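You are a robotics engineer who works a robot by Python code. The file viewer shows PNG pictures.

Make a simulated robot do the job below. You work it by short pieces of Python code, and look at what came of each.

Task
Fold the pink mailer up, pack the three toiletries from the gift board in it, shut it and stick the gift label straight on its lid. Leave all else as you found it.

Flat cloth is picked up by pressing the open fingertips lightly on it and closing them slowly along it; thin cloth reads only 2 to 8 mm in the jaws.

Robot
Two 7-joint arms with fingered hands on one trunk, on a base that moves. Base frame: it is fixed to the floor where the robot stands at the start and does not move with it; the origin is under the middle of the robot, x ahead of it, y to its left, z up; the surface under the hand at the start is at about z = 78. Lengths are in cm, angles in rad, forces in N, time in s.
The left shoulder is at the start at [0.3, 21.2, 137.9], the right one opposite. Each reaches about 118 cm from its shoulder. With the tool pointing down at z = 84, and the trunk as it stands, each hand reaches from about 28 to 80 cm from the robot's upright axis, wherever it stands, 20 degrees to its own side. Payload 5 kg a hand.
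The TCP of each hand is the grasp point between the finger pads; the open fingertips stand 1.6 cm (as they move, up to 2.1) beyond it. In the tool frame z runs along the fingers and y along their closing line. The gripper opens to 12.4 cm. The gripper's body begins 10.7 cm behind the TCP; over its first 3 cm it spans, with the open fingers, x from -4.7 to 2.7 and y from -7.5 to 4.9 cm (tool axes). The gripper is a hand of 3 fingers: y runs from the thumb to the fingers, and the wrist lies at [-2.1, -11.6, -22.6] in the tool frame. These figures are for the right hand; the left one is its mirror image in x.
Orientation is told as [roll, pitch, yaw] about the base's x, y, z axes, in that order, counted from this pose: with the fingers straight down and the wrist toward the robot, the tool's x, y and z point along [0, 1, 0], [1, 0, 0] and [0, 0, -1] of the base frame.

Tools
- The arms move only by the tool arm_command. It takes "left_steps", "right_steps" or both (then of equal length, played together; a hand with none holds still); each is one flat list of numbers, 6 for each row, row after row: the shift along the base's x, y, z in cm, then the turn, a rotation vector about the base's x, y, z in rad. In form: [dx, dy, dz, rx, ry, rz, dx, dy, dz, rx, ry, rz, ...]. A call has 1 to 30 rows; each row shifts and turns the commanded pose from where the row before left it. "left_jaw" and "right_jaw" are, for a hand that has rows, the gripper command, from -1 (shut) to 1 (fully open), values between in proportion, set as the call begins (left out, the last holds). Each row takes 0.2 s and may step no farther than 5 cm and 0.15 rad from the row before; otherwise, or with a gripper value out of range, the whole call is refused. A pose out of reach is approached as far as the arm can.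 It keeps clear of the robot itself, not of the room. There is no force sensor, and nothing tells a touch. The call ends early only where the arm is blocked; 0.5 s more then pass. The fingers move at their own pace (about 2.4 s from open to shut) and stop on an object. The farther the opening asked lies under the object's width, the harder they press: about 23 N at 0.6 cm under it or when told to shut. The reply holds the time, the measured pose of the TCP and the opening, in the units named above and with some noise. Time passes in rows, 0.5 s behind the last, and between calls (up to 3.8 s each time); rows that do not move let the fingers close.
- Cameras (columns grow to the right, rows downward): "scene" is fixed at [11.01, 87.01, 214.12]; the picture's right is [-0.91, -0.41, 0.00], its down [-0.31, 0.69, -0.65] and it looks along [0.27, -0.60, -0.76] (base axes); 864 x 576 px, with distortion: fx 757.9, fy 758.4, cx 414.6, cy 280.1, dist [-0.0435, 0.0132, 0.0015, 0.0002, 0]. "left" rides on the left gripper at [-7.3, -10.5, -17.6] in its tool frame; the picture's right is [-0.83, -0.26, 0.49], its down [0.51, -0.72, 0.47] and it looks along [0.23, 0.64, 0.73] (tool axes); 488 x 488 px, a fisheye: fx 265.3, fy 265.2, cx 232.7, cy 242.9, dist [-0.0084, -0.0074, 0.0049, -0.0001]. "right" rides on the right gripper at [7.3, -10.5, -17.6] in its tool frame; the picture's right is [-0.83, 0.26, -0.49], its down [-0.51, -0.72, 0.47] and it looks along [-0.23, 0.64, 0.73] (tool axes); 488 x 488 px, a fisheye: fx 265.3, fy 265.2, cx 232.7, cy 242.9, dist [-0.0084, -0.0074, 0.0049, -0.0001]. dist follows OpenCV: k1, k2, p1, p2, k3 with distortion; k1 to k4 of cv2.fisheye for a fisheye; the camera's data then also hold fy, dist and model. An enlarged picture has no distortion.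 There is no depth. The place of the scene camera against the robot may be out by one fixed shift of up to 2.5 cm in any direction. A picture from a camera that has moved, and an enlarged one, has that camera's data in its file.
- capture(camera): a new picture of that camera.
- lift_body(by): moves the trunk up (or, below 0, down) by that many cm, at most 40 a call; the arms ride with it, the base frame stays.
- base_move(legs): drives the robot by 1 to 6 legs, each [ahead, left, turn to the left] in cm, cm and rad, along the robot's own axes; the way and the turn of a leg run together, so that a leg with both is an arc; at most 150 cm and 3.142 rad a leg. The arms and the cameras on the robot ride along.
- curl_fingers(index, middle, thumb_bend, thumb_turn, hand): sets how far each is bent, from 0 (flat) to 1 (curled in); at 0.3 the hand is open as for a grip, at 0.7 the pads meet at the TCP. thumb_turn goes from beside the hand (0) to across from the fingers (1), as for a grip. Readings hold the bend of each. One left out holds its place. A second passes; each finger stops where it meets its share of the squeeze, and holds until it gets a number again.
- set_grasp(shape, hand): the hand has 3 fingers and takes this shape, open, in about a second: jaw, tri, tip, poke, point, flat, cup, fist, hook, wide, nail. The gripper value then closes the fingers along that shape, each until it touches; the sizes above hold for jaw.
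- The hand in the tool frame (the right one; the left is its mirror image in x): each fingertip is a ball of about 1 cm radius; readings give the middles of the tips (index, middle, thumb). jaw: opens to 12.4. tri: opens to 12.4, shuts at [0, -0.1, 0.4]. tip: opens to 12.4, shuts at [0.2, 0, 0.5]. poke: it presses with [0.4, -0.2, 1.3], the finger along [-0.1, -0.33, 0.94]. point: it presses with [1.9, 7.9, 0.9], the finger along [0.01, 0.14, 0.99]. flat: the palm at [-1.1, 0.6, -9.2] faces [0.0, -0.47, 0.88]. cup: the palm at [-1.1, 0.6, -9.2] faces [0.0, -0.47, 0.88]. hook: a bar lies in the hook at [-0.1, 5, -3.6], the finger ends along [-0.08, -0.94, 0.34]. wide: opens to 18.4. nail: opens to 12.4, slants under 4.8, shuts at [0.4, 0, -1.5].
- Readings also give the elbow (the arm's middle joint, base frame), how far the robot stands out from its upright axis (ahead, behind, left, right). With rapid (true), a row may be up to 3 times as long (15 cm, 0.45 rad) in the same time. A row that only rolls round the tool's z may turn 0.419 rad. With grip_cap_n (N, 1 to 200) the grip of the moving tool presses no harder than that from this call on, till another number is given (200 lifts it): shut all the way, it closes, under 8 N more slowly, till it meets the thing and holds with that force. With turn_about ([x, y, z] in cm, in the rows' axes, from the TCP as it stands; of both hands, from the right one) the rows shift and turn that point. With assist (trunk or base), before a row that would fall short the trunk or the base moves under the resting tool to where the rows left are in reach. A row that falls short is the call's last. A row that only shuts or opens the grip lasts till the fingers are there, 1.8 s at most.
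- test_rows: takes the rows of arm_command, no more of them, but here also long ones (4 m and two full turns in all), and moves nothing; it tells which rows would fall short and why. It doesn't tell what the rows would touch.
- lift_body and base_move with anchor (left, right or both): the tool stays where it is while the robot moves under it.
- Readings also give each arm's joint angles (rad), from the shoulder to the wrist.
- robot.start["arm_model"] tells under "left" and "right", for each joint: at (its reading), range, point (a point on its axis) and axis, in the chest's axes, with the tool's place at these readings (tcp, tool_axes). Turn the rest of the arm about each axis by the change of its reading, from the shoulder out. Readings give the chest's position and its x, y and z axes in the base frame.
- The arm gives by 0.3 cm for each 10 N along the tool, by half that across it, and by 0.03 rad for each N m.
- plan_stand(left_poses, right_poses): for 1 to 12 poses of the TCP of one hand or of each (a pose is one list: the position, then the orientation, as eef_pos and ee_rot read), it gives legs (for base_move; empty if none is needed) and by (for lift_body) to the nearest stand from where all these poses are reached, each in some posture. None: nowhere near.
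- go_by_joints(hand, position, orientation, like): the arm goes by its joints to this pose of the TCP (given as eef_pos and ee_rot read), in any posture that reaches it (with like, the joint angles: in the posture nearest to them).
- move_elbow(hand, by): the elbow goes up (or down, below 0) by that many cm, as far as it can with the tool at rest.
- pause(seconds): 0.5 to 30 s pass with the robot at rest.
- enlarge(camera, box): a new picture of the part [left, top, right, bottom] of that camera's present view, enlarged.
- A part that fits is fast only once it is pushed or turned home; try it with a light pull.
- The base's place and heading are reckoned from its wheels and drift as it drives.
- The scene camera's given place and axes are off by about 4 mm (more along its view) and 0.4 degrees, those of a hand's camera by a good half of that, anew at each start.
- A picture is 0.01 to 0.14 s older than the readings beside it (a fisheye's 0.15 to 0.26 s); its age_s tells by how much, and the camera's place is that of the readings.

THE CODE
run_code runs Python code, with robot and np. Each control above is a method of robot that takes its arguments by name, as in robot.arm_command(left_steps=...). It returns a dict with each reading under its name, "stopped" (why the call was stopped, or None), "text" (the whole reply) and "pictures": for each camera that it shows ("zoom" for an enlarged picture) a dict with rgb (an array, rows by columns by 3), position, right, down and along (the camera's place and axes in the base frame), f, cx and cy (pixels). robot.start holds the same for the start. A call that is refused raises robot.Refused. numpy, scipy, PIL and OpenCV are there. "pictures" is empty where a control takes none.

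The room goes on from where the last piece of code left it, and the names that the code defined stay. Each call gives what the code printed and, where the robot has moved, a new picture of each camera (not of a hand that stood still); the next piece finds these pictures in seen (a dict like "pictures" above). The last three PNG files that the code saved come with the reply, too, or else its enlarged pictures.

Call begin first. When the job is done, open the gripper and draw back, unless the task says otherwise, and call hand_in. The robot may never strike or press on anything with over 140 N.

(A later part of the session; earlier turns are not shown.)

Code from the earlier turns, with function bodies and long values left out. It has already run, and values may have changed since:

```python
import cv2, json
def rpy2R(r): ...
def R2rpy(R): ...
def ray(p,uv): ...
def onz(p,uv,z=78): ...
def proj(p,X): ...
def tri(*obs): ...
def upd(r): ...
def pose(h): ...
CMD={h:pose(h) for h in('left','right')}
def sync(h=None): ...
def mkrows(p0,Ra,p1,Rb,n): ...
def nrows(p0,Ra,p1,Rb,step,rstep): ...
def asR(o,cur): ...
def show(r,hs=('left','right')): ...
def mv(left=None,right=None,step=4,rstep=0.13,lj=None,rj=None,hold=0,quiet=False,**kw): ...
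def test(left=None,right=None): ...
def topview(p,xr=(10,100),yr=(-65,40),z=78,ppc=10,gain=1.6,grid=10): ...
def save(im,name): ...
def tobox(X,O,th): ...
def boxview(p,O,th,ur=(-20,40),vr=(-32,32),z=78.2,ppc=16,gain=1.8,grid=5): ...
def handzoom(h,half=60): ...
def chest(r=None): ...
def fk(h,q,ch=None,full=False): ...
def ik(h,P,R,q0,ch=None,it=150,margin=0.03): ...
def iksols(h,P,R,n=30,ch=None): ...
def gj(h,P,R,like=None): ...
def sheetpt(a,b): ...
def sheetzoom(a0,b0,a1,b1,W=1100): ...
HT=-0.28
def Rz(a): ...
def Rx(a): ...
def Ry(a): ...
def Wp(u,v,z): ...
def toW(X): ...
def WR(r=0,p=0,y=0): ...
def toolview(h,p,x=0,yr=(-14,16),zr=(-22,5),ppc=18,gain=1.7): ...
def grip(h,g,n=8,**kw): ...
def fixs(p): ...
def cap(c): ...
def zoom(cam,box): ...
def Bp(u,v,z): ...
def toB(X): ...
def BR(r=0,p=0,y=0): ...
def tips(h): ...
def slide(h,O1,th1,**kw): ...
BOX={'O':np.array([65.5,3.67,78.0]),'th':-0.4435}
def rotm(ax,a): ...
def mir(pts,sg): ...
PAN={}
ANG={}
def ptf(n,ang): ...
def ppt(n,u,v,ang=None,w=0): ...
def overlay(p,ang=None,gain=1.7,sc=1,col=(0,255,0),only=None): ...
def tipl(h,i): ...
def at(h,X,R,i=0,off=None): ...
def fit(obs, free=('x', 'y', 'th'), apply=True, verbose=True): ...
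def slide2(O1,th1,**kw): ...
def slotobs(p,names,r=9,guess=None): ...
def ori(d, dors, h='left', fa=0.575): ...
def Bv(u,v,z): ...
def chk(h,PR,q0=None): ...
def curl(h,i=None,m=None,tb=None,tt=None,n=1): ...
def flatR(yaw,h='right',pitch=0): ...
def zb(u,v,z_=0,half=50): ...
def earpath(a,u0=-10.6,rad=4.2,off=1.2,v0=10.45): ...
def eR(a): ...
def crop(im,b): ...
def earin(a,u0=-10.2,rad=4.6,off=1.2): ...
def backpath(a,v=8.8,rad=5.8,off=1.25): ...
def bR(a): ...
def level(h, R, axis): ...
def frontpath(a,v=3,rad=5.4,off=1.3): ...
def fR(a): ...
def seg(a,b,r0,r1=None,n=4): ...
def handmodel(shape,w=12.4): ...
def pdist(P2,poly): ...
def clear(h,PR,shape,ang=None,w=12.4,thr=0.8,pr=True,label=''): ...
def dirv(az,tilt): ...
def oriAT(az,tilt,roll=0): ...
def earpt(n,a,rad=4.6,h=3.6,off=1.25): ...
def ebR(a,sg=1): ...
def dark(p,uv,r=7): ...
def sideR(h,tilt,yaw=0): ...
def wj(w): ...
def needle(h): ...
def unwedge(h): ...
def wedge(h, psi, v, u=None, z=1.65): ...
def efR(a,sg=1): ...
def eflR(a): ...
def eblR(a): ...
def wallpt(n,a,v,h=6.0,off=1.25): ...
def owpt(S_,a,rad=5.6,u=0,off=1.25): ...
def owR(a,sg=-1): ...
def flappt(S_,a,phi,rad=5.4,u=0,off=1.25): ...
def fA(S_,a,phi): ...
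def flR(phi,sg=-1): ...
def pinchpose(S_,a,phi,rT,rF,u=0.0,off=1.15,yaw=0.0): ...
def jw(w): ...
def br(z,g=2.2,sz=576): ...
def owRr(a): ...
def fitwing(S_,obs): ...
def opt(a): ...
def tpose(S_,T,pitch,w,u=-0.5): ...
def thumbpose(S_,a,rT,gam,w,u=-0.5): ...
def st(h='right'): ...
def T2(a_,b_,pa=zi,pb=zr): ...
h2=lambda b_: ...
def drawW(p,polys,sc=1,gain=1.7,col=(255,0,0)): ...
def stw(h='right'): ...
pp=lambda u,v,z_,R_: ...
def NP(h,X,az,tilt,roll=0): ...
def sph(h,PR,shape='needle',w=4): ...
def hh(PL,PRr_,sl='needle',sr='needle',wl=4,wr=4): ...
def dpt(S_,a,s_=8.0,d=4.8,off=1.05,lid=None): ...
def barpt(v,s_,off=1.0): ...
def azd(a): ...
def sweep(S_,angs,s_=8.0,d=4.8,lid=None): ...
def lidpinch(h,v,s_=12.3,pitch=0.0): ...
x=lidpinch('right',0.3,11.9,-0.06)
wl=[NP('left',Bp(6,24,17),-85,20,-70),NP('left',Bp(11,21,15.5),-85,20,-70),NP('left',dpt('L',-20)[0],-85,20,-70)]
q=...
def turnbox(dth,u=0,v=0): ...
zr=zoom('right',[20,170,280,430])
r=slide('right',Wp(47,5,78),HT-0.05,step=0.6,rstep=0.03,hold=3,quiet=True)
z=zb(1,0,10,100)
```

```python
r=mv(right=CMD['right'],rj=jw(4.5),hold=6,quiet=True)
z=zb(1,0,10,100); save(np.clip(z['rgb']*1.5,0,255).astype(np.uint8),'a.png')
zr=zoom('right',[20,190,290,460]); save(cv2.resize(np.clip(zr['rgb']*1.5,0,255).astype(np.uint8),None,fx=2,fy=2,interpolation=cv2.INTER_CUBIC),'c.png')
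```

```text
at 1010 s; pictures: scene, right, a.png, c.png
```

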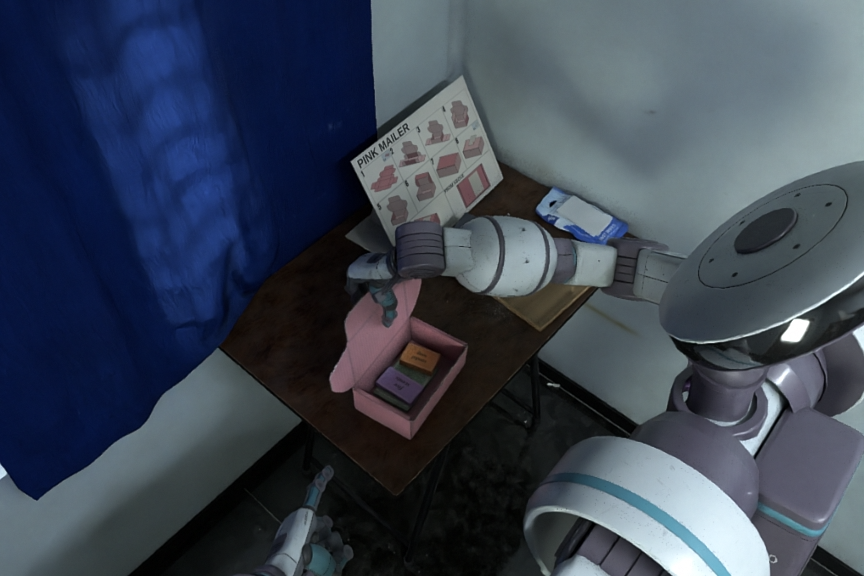

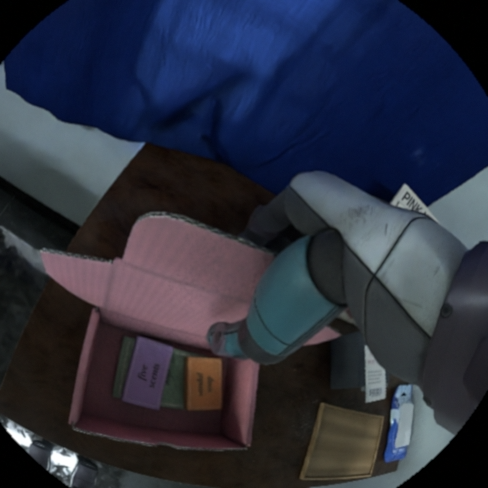

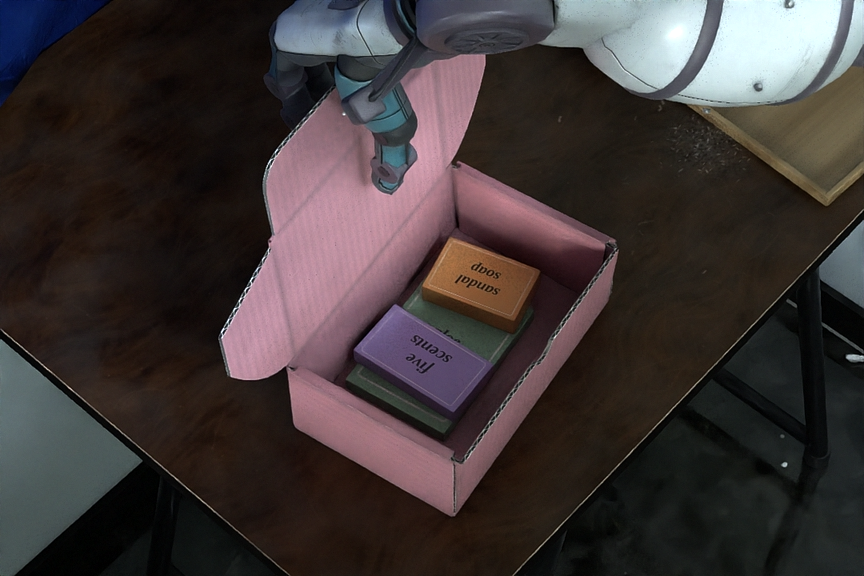

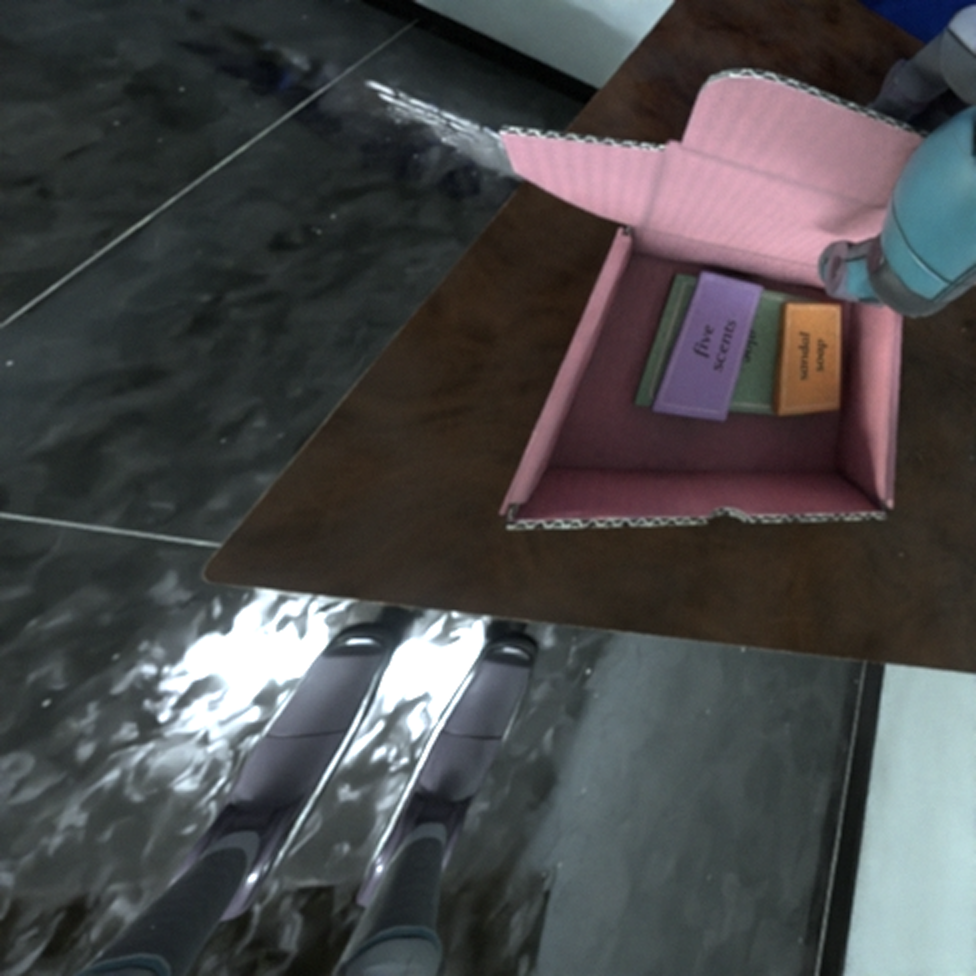

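```python
turnbox(0.2,8,0)
obs=[(z,'base',-6.8,10.9,(453,516)),(z,'base',6.8,10.9,(294,427)),(z,'base',-6.8,-10.9,(611,290)),(z,'F',-14,-10.45,(617,249)),(z,'F',-14,10.45,(460,462)),(z,'lid',27.15,9.65,(271,239)),(z,'dL',24.3,16.2,(221,338)),(z,'B',14.15,10.45,(290,368)),(z,'B',14.15,-10.45,(453,163)),
(zr,'F',-14,10.45,h2((508,526))),(zr,'F',-14,-10.45,h2((885,516))),(zr,'lid',27.15,9.65,h2((668,143))),(zr,'dL',24.3,16.2,h2((503,130))),(zr,'B',14.15,10.45,h2((627,228)))]
fit(obs,free=('x','y','th','F','lid','dL'))
x=lidpinch('right',4.5,11.9,-0.06)
r=mv(right=x,step=1.0,rstep=0.05,hold=1,quiet=True)
r=mv(right=x,rj=-1,hold=8,quiet=True); st()
up=ppt('lid',28,0,ANG)-ppt('lid',27,0,ANG)
r=mv(right=(x[0]-0.6*up,x[1]),step=0.2,hold=2,quiet=True); st()
z=zb(1,0,10,100); save(overlay(z,ANG,gain=1.4,only=('base','lid','dL','dR','tuck','F')),'b.png')
```

```text
{'x': 48.79, 'y': 7.378, 'th': -0.14, 'F': 84.448, 'lid': -3.802, 'dL': 1.28} res [0.11 0.15 0.51 0.12 0.3  0.15 0.09 0.29 0.09 0.11 0.15 0.17 0.44 0.18] W [47.21  3.67 78.  ] 0.14
0.0 [0.71, 0.7, 0.7, 1.0] [ 7.67  4.29 19.63] [array([ 8.43,  5.02, 19.2 ]), array([ 8.44,  2.72, 19.14]), array([ 6.7 ,  4.23, 19.39])]
0.0 [0.7, 0.7, 0.7, 1.0] [ 7.72  4.48 19.46] [array([ 8.49,  5.2 , 19.03]), array([ 8.52,  2.86, 18.98]), array([ 6.76,  4.42, 19.22])]
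at 1017 s; pictures: scene, right, b.png
```

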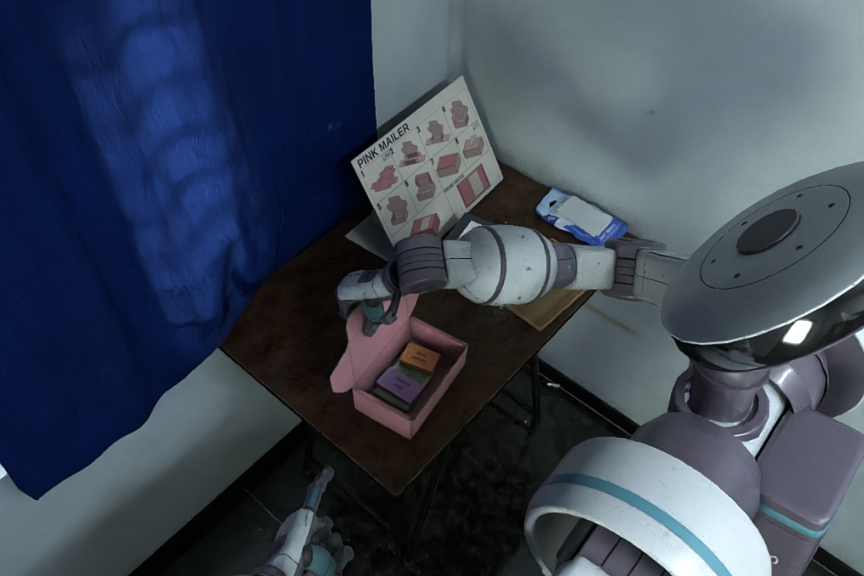

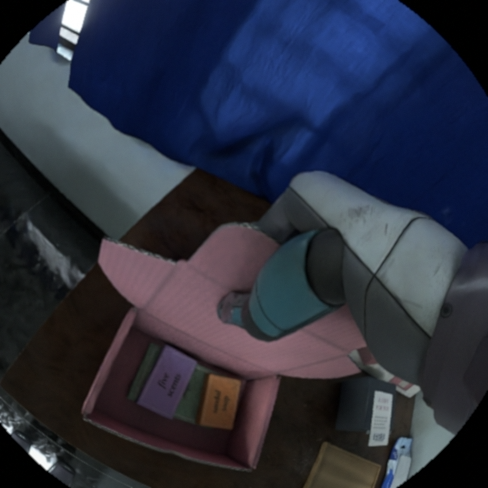

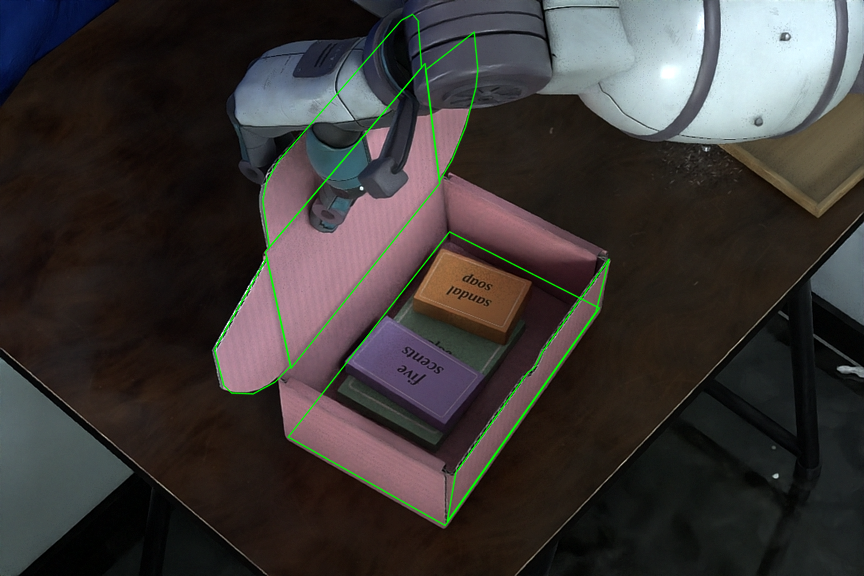

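```python
wl=[NP('left',Bp(7,24,17),-85,20,-70),NP('left',Bp(11,21,15.5),-85,20,-70)]+sweep('L',(-20,),d=5.2)
r=mv(left=wl,step=2,rstep=0.1,hold=1,quiet=True)
r=mv(left=sweep('L',(-10,0,12,24,35),d=5.2),step=0.5,rstep=0.05,hold=1,quiet=True); st('left'); st('right')
z=zb(3,4,12,90); save(overlay(z,{**ANG,'dL':35},gain=1.4,only=('base','lid','dL','dR','tuck')),'a.png')
zr=zoom('right',[20,170,280,430]); save(overlay(zr,{**ANG,'dL':35},gain=1.5,sc=1.5,only=('base','lid','dL','dR','tuck')),'c.png')
```

```text
11.5 [0.0, 0.93, 1.0, 1.0] [-5.35 21.17 14.14] [array([ 6.24, 14.49, 16.65]), array([-1.79, 25.61, 15.62]), array([-2.63, 24.11, 17.29])]
0.08 [0.71, 0.71, 0.7, 1.0] [ 7.73  4.44 19.44] [array([ 8.45,  5.34, 19.03]), array([ 8.53,  2.94, 19.05]), array([ 6.74,  4.41, 19.18])]
at 1024 s; pictures: scene, left, a.png, c.png
```

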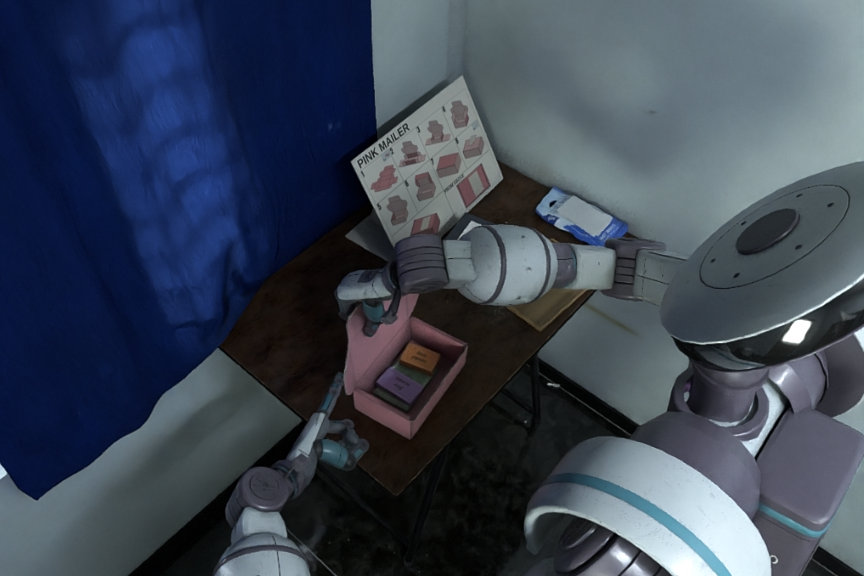

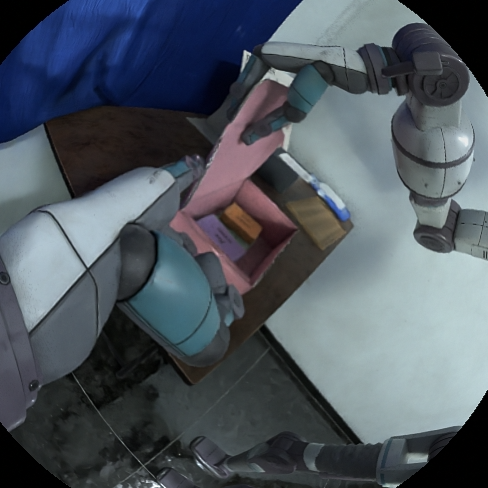

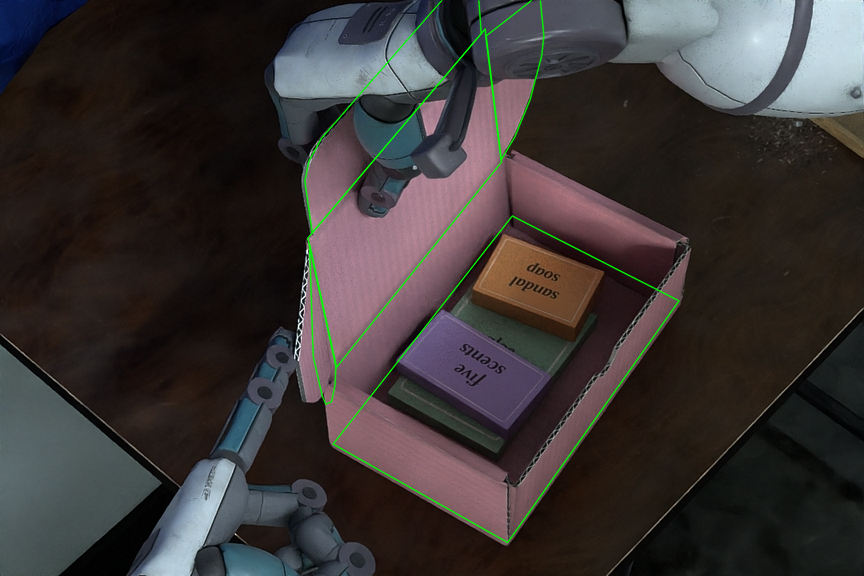

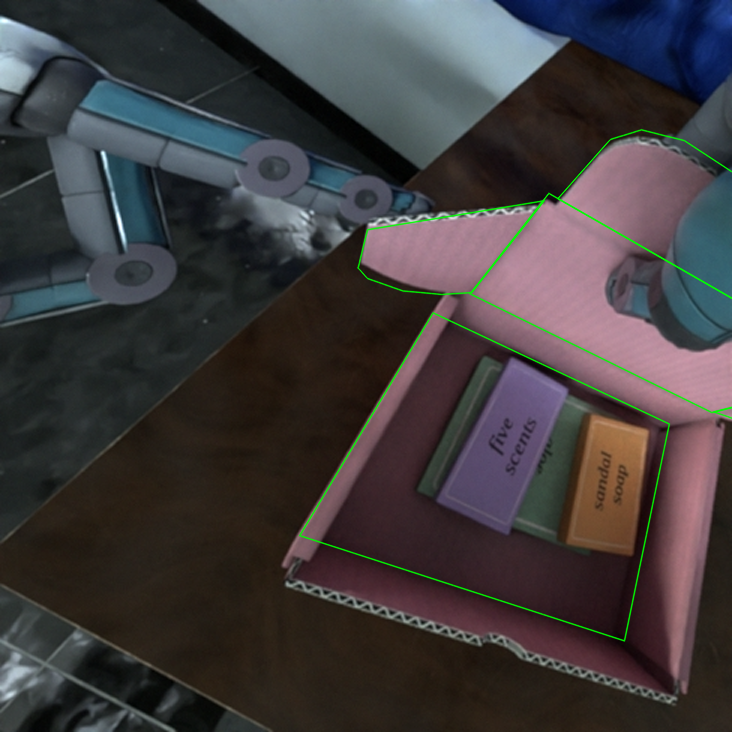

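```python
r=mv(left=sweep('L',(45,),s_=7.5,d=5.1)+sweep('L',(55,65,75,85,95,103),s_=7.0,d=5.0),step=0.5,rstep=0.05,hold=1,quiet=True); st('left'); st('right')
z=zb(3,4,12,90); save(overlay(z,{**ANG,'dL':100},gain=1.4,only=('base','lid','dL','dR','tuck')),'a.png')
zr=zoom('right',[20,170,280,430]); save(overlay(zr,{**ANG,'dL':100},gain=1.5,sc=1.5,only=('base','lid','dL','dR','tuck')),'c.png')
```

```text
10.26 [0.05, 0.93, 1.0, 1.0] [-10.36   9.93  13.37] [array([ 1.19,  8.97, 14.44]), array([-9.43, 15.55, 14.83]), array([-9.43, 13.83, 16.51])]
0.04 [0.71, 0.71, 0.7, 1.0] [ 7.65  4.22 19.42] [array([ 8.37,  5.11, 19.01]), array([ 8.47,  2.83, 19.02]), array([ 6.67,  4.38, 19.12])]
at 1031 s; pictures: scene, left, a.png, c.png
```

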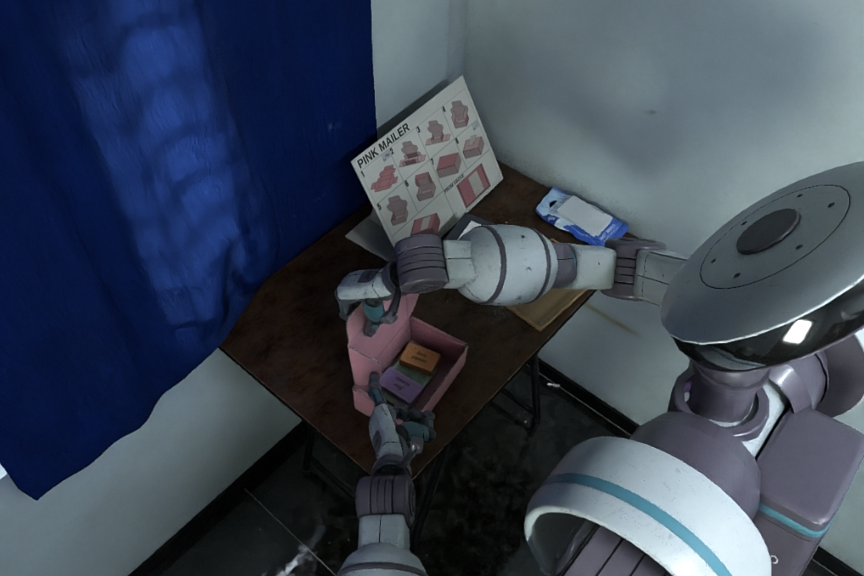

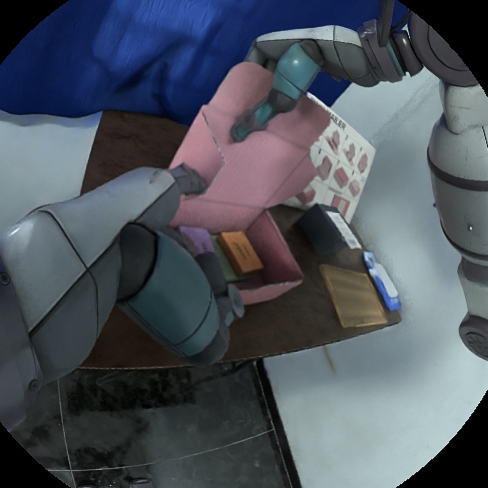

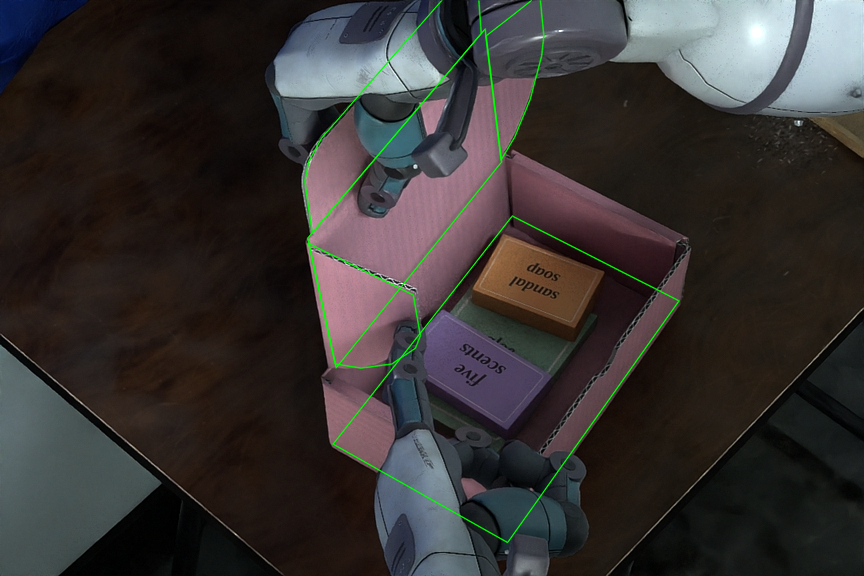

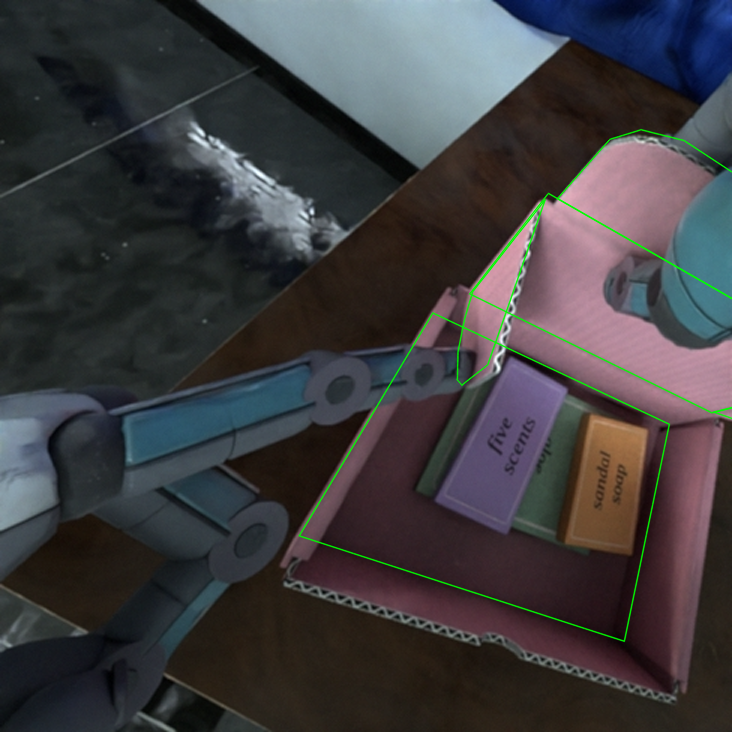

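```python
r=mv(left=sweep('L',(90,75,60,50),s_=7.0,d=5.0)+sweep('L',(50,),s_=7.0,d=4.3),step=0.8,rstep=0.08,hold=1,quiet=True); st('left')
zr=zoom('right',[20,170,280,430]); save(overlay(zr,{**ANG,'dL':67},gain=1.5,sc=1.5,only=('base','lid','dL','dR','tuck')),'b.png')
r=mv(left=sweep('L',(65,80,95,105,115,122,128),s_=7.0,d=4.3),step=0.5,rstep=0.05,hold=2,quiet=True); st('left'); st('right')
z=zb(3,4,12,90); save(overlay(z,{**ANG,'dL':128},gain=1.4,only=('base','lid','dL','dR','tuck')),'a.png')
zr=zoom('right',[20,170,280,430]); save(overlay(zr,{**ANG,'dL':128},gain=1.5,sc=1.5,only=('base','lid','dL','dR','tuck')),'c.png')
```

```text
10.73 [0.0, 0.93, 1.0, 1.0] [-6.52 18.58 13.25] [array([ 4.49, 13.11, 14.75]), array([-3.45, 23.38, 14.71]), array([-4.13, 21.8 , 16.39])]
11.35 [0.0, 0.93, 1.0, 1.0] [-9.03  5.62 13.27] [array([ 3.85,  8.37, 15.44]), array([-9.34, 11.3 , 14.74]), array([-8.96,  9.62, 16.41])]
0.0 [0.71, 0.71, 0.7, 1.0] [ 7.69  4.25 19.41] [array([ 8.41,  5.14, 19.  ]), array([ 8.54,  2.65, 19.03]), array([ 6.68,  4.3 , 19.17])]
at 1042 s; pictures: scene, left, b.png, a.png, c.png
```

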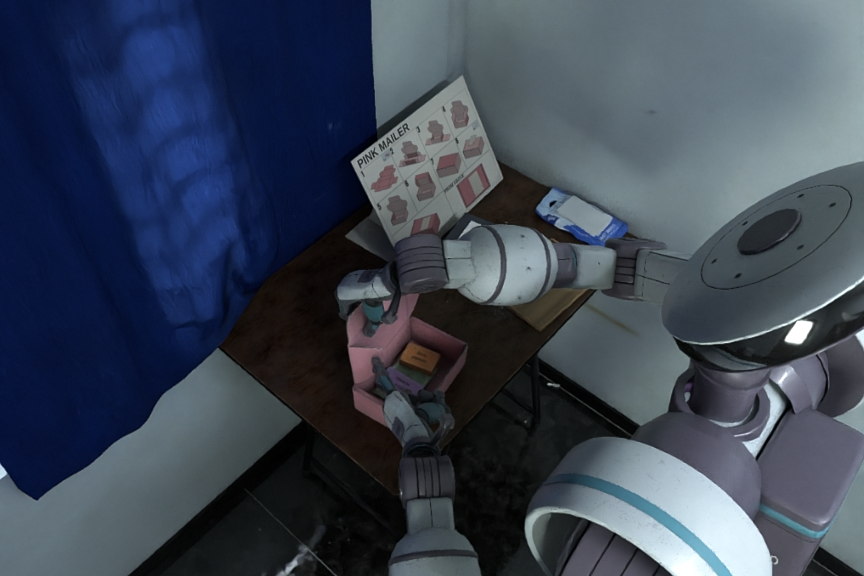

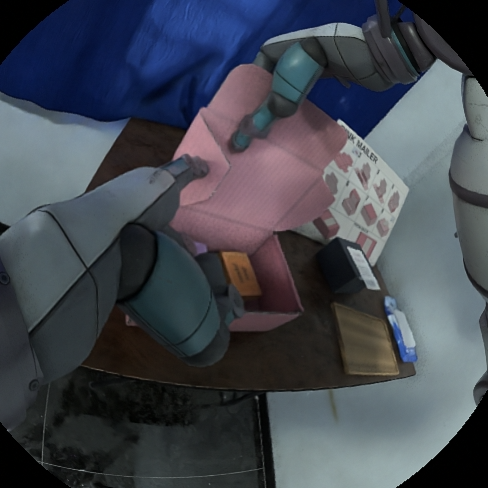

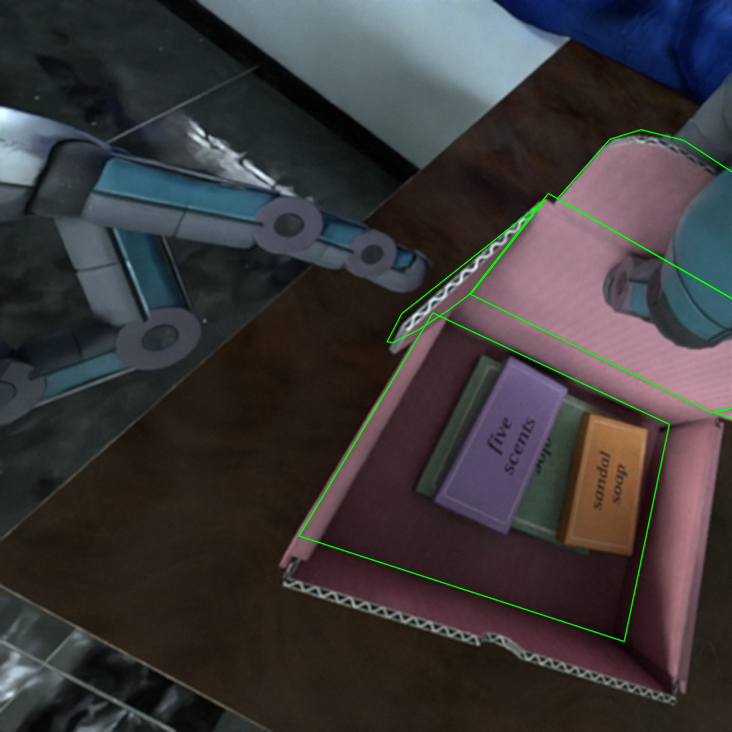

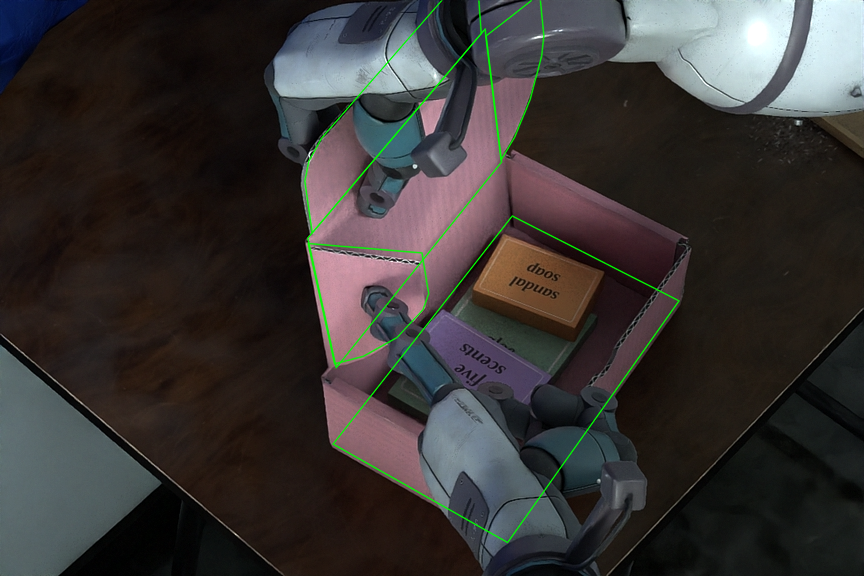

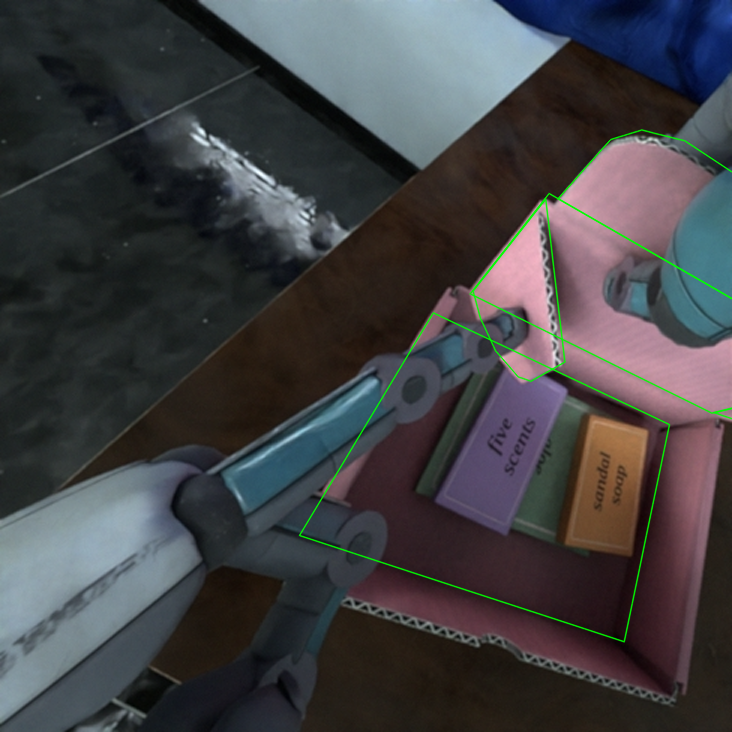

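```python
r=mv(left=sweep('L',(115,100,85,70,55),s_=7.0,d=4.5),step=0.8,rstep=0.08,hold=4,quiet=True); st('left')
z=zb(3,6,12,50); save(overlay(z,{**ANG,'dL':86},gain=1.4,only=('base','lid','dL','iL','oL')),'a.png')
zr=zoom('right',[70,210,230,370]); save(overlay(zr,{**ANG,'dL':86},gain=1.5,sc=2,only=('lid','dL','iL','oL')),'c.png')
```

```text
10.69 [0.01, 0.93, 1.0, 1.0] [-7.14 17.98 13.28] [array([ 4.05, 13.07, 14.89]), array([-4.26, 22.88, 14.77]), array([-4.88, 21.27, 16.44])]
at 1047 s; pictures: scene, left, a.png, c.png
```

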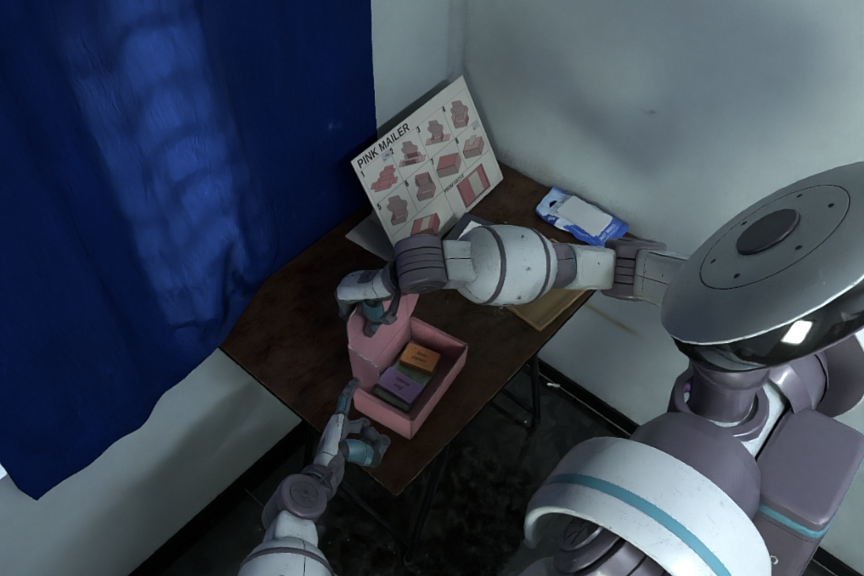

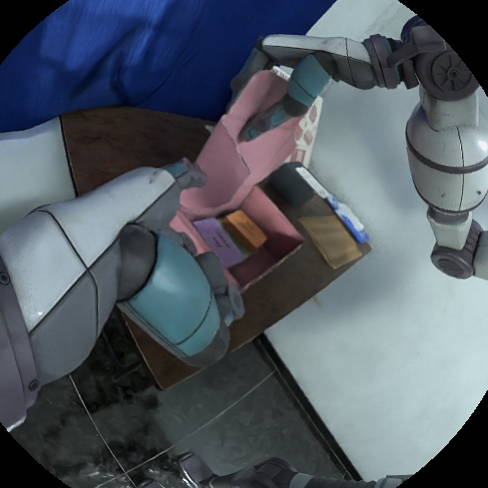

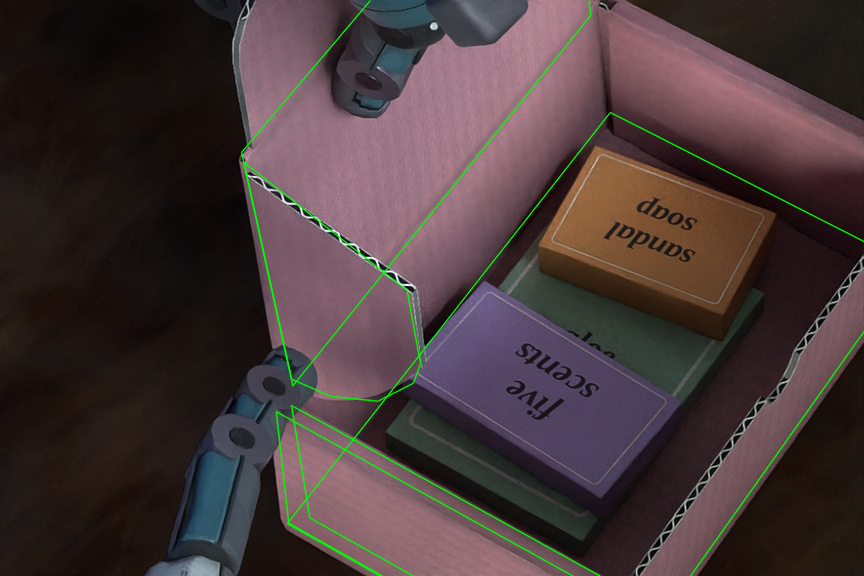

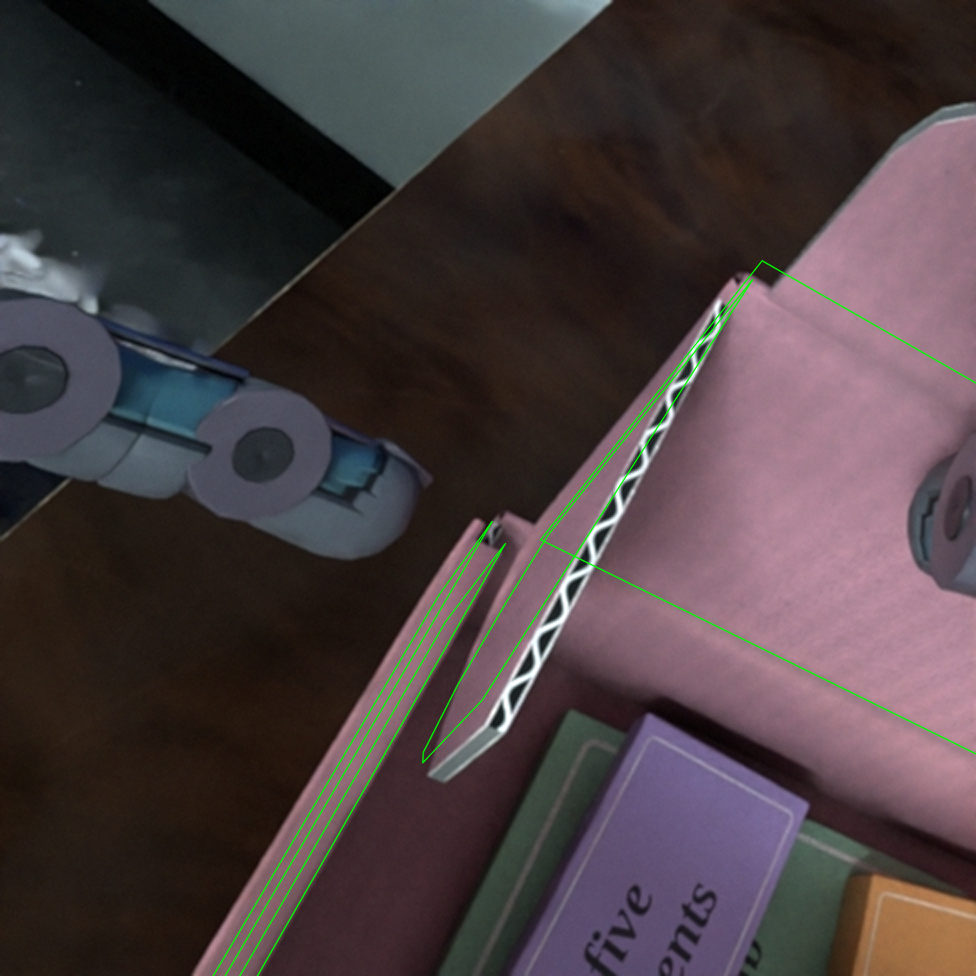

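```python
ANG['dL']=89.5
r=mv(left=[NP('left',Bp(2,24,17),-62,25,-50),NP('left',Bp(-2,32,24),-50,45,0)],step=2.5,quiet=True)
x=lidpinch('right',4.5,11.9,-0.06)
r=mv(right=x,step=0.3,hold=1,quiet=True)
r=slide('right',Wp(46,6,78),HT-0.36,step=0.6,rstep=0.03,hold=3,quiet=True)
r=mv(right=CMD['right'],rj=jw(4.5),hold=6,quiet=True)
z=zb(1,0,10,100); save(np.clip(z['rgb']*1.5,0,255).astype(np.uint8),'a.png')
zr=zoom('right',[40,200,300,460]); save(cv2.resize(np.clip(zr['rgb']*1.5,0,255).astype(np.uint8),None,fx=2,fy=2,interpolation=cv2.INTER_CUBIC),'c.png')
```

```text
at 1058 s; pictures: scene, right, left, a.png, c.png
```

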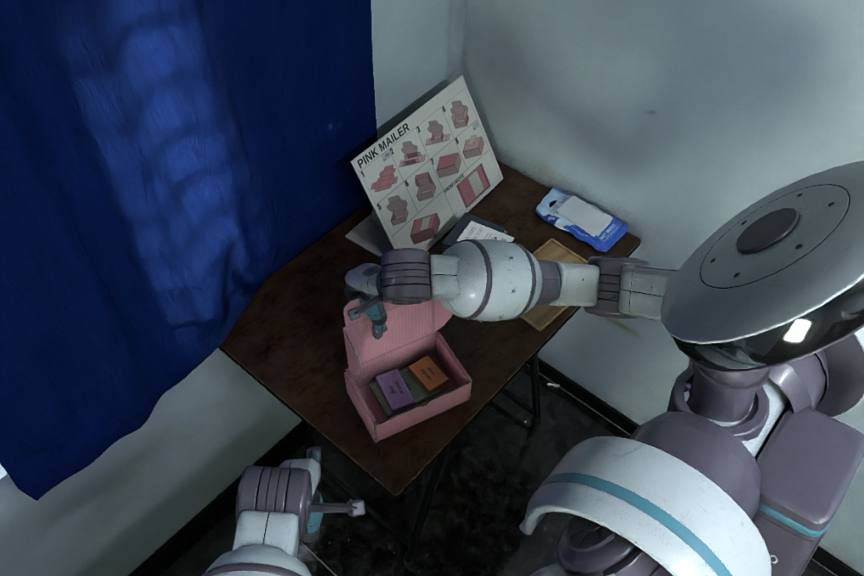

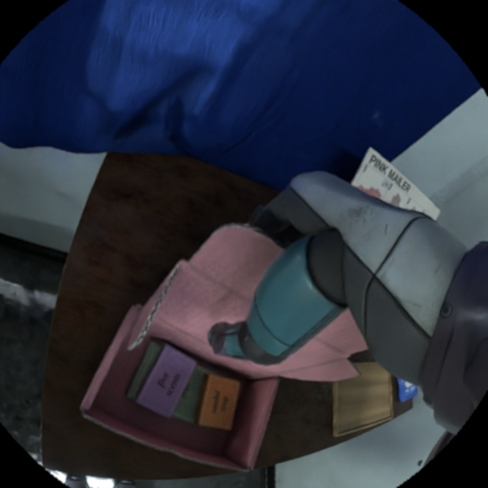

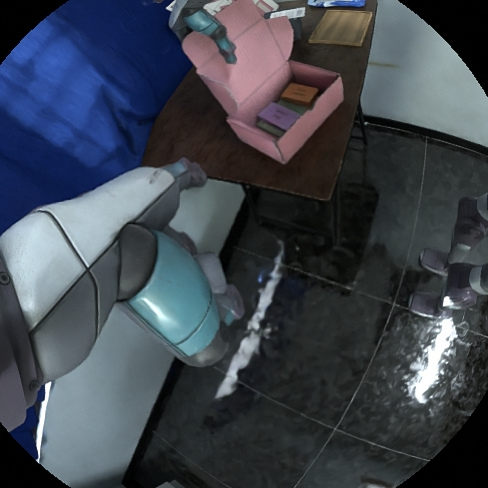

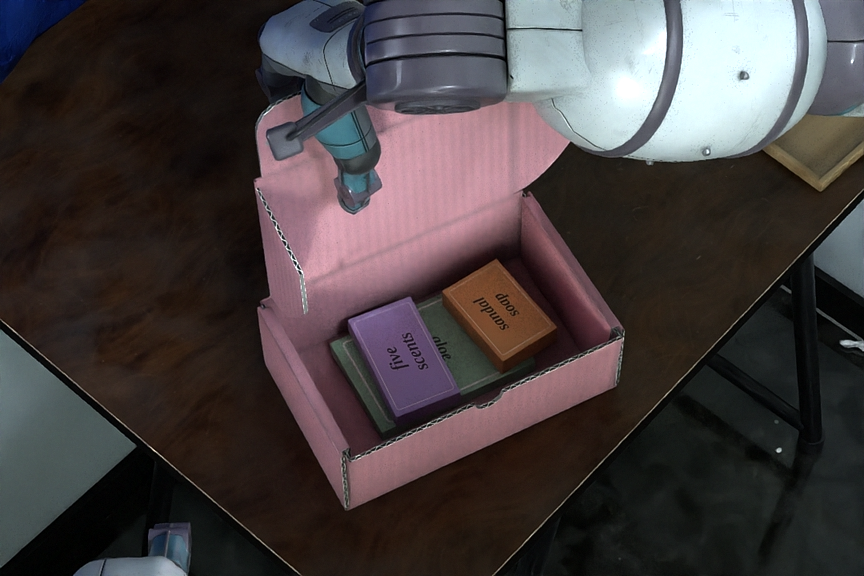

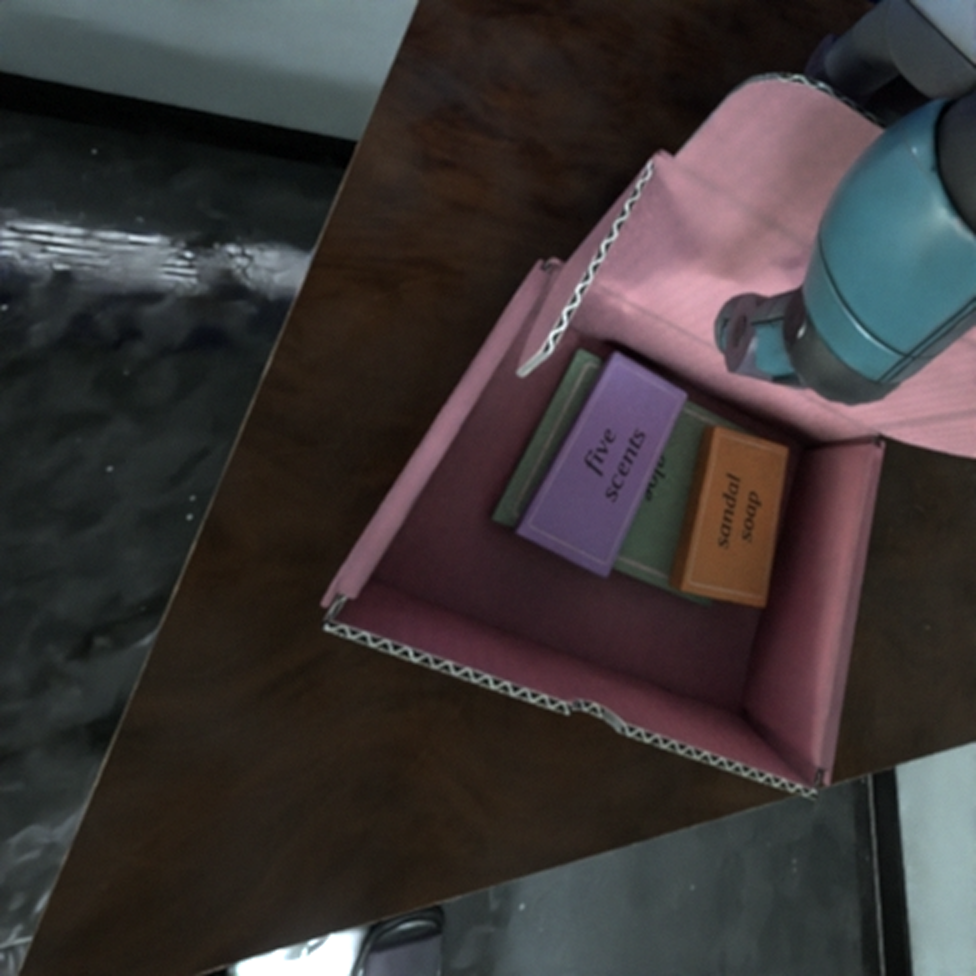

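```python
obs=[(z,'base',-6.8,10.9,(347,510)),(z,'base',6.8,10.9,(265,365)),(z,'base',-6.8,-10.9,(616,386)),(z,'F',-14,-10.45,(623,337)),(z,'F',-14,10.45,(349,457)),(z,'lid',27.15,9.65,(256,180)),(z,'dL',24.3,16.2,(302,276)),(z,'B',14.15,10.45,(261,303)),(z,'B',14.15,-10.45,(524,191)),
(zr,'F',-14,10.45,h2((326,628))),(zr,'F',-14,-10.45,h2((816,794))),(zr,'lid',27.15,9.65,h2((660,151))),(zr,'dL',24.3,16.2,h2((546,353))),(zr,'B',14.15,10.45,h2((553,259))),(zr,'B',14.15,-10.45,h2((880,437)))]
fit(obs,free=('x','y','th','F','lid','dL'))
Pr,Rr=CMD['right']
r=mv(right=[(Pr+[0,0,12],Rr),(Wp(42,-24,106),WR(0,0,0.5))],step=2.5,quiet=True); print(toW(np.array(r['right_elbow'])))
r=upd(robot.set_grasp(shape='jaw',hand='left'))
IR=needle('right')
x=lidpinch('left',-4.5,11.9,-0.06); up=ppt('lid',28,0,ANG)-ppt('lid',27,0,ANG)
clear('left',x,'jaw',w=5,thr=1.2); chk('left',x); chk('left',(x[0]+12*up,x[1]))
q=None
for a_ in (-20,30,60,90,110,125):
    y_=sweep('R',[a_],s_=7,d=4.6)[0]; clear('right',y_,'needle',{'dR':max(a_,0)},thr=0.8,label=str(a_)); q=chk('right',y_,q); print(hh(x,y_,'jaw','needle',wl=0.3),toW(y_[0]+y_[1]@np.array([-2.1,-11.6,-22.6])).round(0))
```

```text
{'x': 48.359, 'y': 9.879, 'th': -0.666, 'F': 84.857, 'lid': -1.981, 'dL': 90.462} res [0.05 0.24 0.12 0.16 0.26 0.17 0.19 0.29 0.15 0.24 0.08 0.09 0.18 0.19 0.21] W [46.11  5.95 78.  ] -0.386
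[ -4.84 -54.42 134.47]
 needle right [0.0, 0.93, 1.0, 1.0] [[1.58, 11.91, -2.93], [-1.27, -0.44, -5.66], [0.78, -0.43, -5.04]]
 []
left e 0.0 q [ 1.02  0.29 -1.18  1.86  0.45 -1.47  0.9 ] mg 0.54 elbow [-31.57  30.75  30.9 ] wrist [-4.28 -2.36 41.95]
left e 0.0 q [ 1.19  0.27 -1.12  1.9   0.61 -1.61  0.92] mg 0.4 elbow [-26.98  31.58  37.65] wrist [-3.62 -2.36 53.93]
-20 []
right e 0.0 q [ 0.3   1.01 -0.45  1.59  2.17 -1.16 -0.24] mg 0.69 elbow [-24.2  -66.37  33.65] wrist [ 11.96 -43.23  22.71]
(7.2, 'index', 'index') [ 41. -39. 101.]
30 [('index', 'dR', 0.03)]
right e 0.001 q [ 0.04  1.11 -0.35  1.82  2.21 -0.85 -0.19] mg 0.65 elbow [-29.04 -71.12  36.92] wrist [  2.84 -43.71  22.93]
(7.8, 'index', 'index') [ 32. -36. 101.]
60 [('index', 'dR', -0.09)]
right e 0.0 q [-0.12  1.17 -0.35  2.02  2.13 -0.46 -0.04] mg 0.49 elbow [-31.33 -73.31  39.32] wrist [ -5.79 -40.97  23.04]
(7.3, 'thumb', 'index') [ 25. -30. 101.]
90 [('index', 'dR', -0.2)]
right e 0.001 q [ 0.41  1.32 -1.12  2.18  2.19  0.13  0.06] mg 0.33 elbow [-23.84 -72.51  45.54] wrist [-13.22 -35.81  23.09]
(5.9, 'thumb', 'index') [ 20. -22. 101.]
110 [('index', 'dR', -0.27)]
right e 0.0 q [ 0.66  1.27 -1.43  2.24  2.42  0.42 -0.11] mg 0.27 elbow [-20.73 -70.2   44.41] wrist [-16.84 -31.54  23.11]
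(4.8, 'thumb', 'index') [ 19. -17. 101.]
125 [('index', 'dR', -0.31)]
right e 0.001 q [ 0.67  1.19 -1.47  2.27  2.52  0.64 -0.19] mg 0.24 elbow [-19.5  -67.98  41.4 ] wrist [-19.3  -27.63  23.11]
(4.0, 'thumb', 'index') [ 18. -12. 101.]
at 1075 s; pictures: scene, right, left
```

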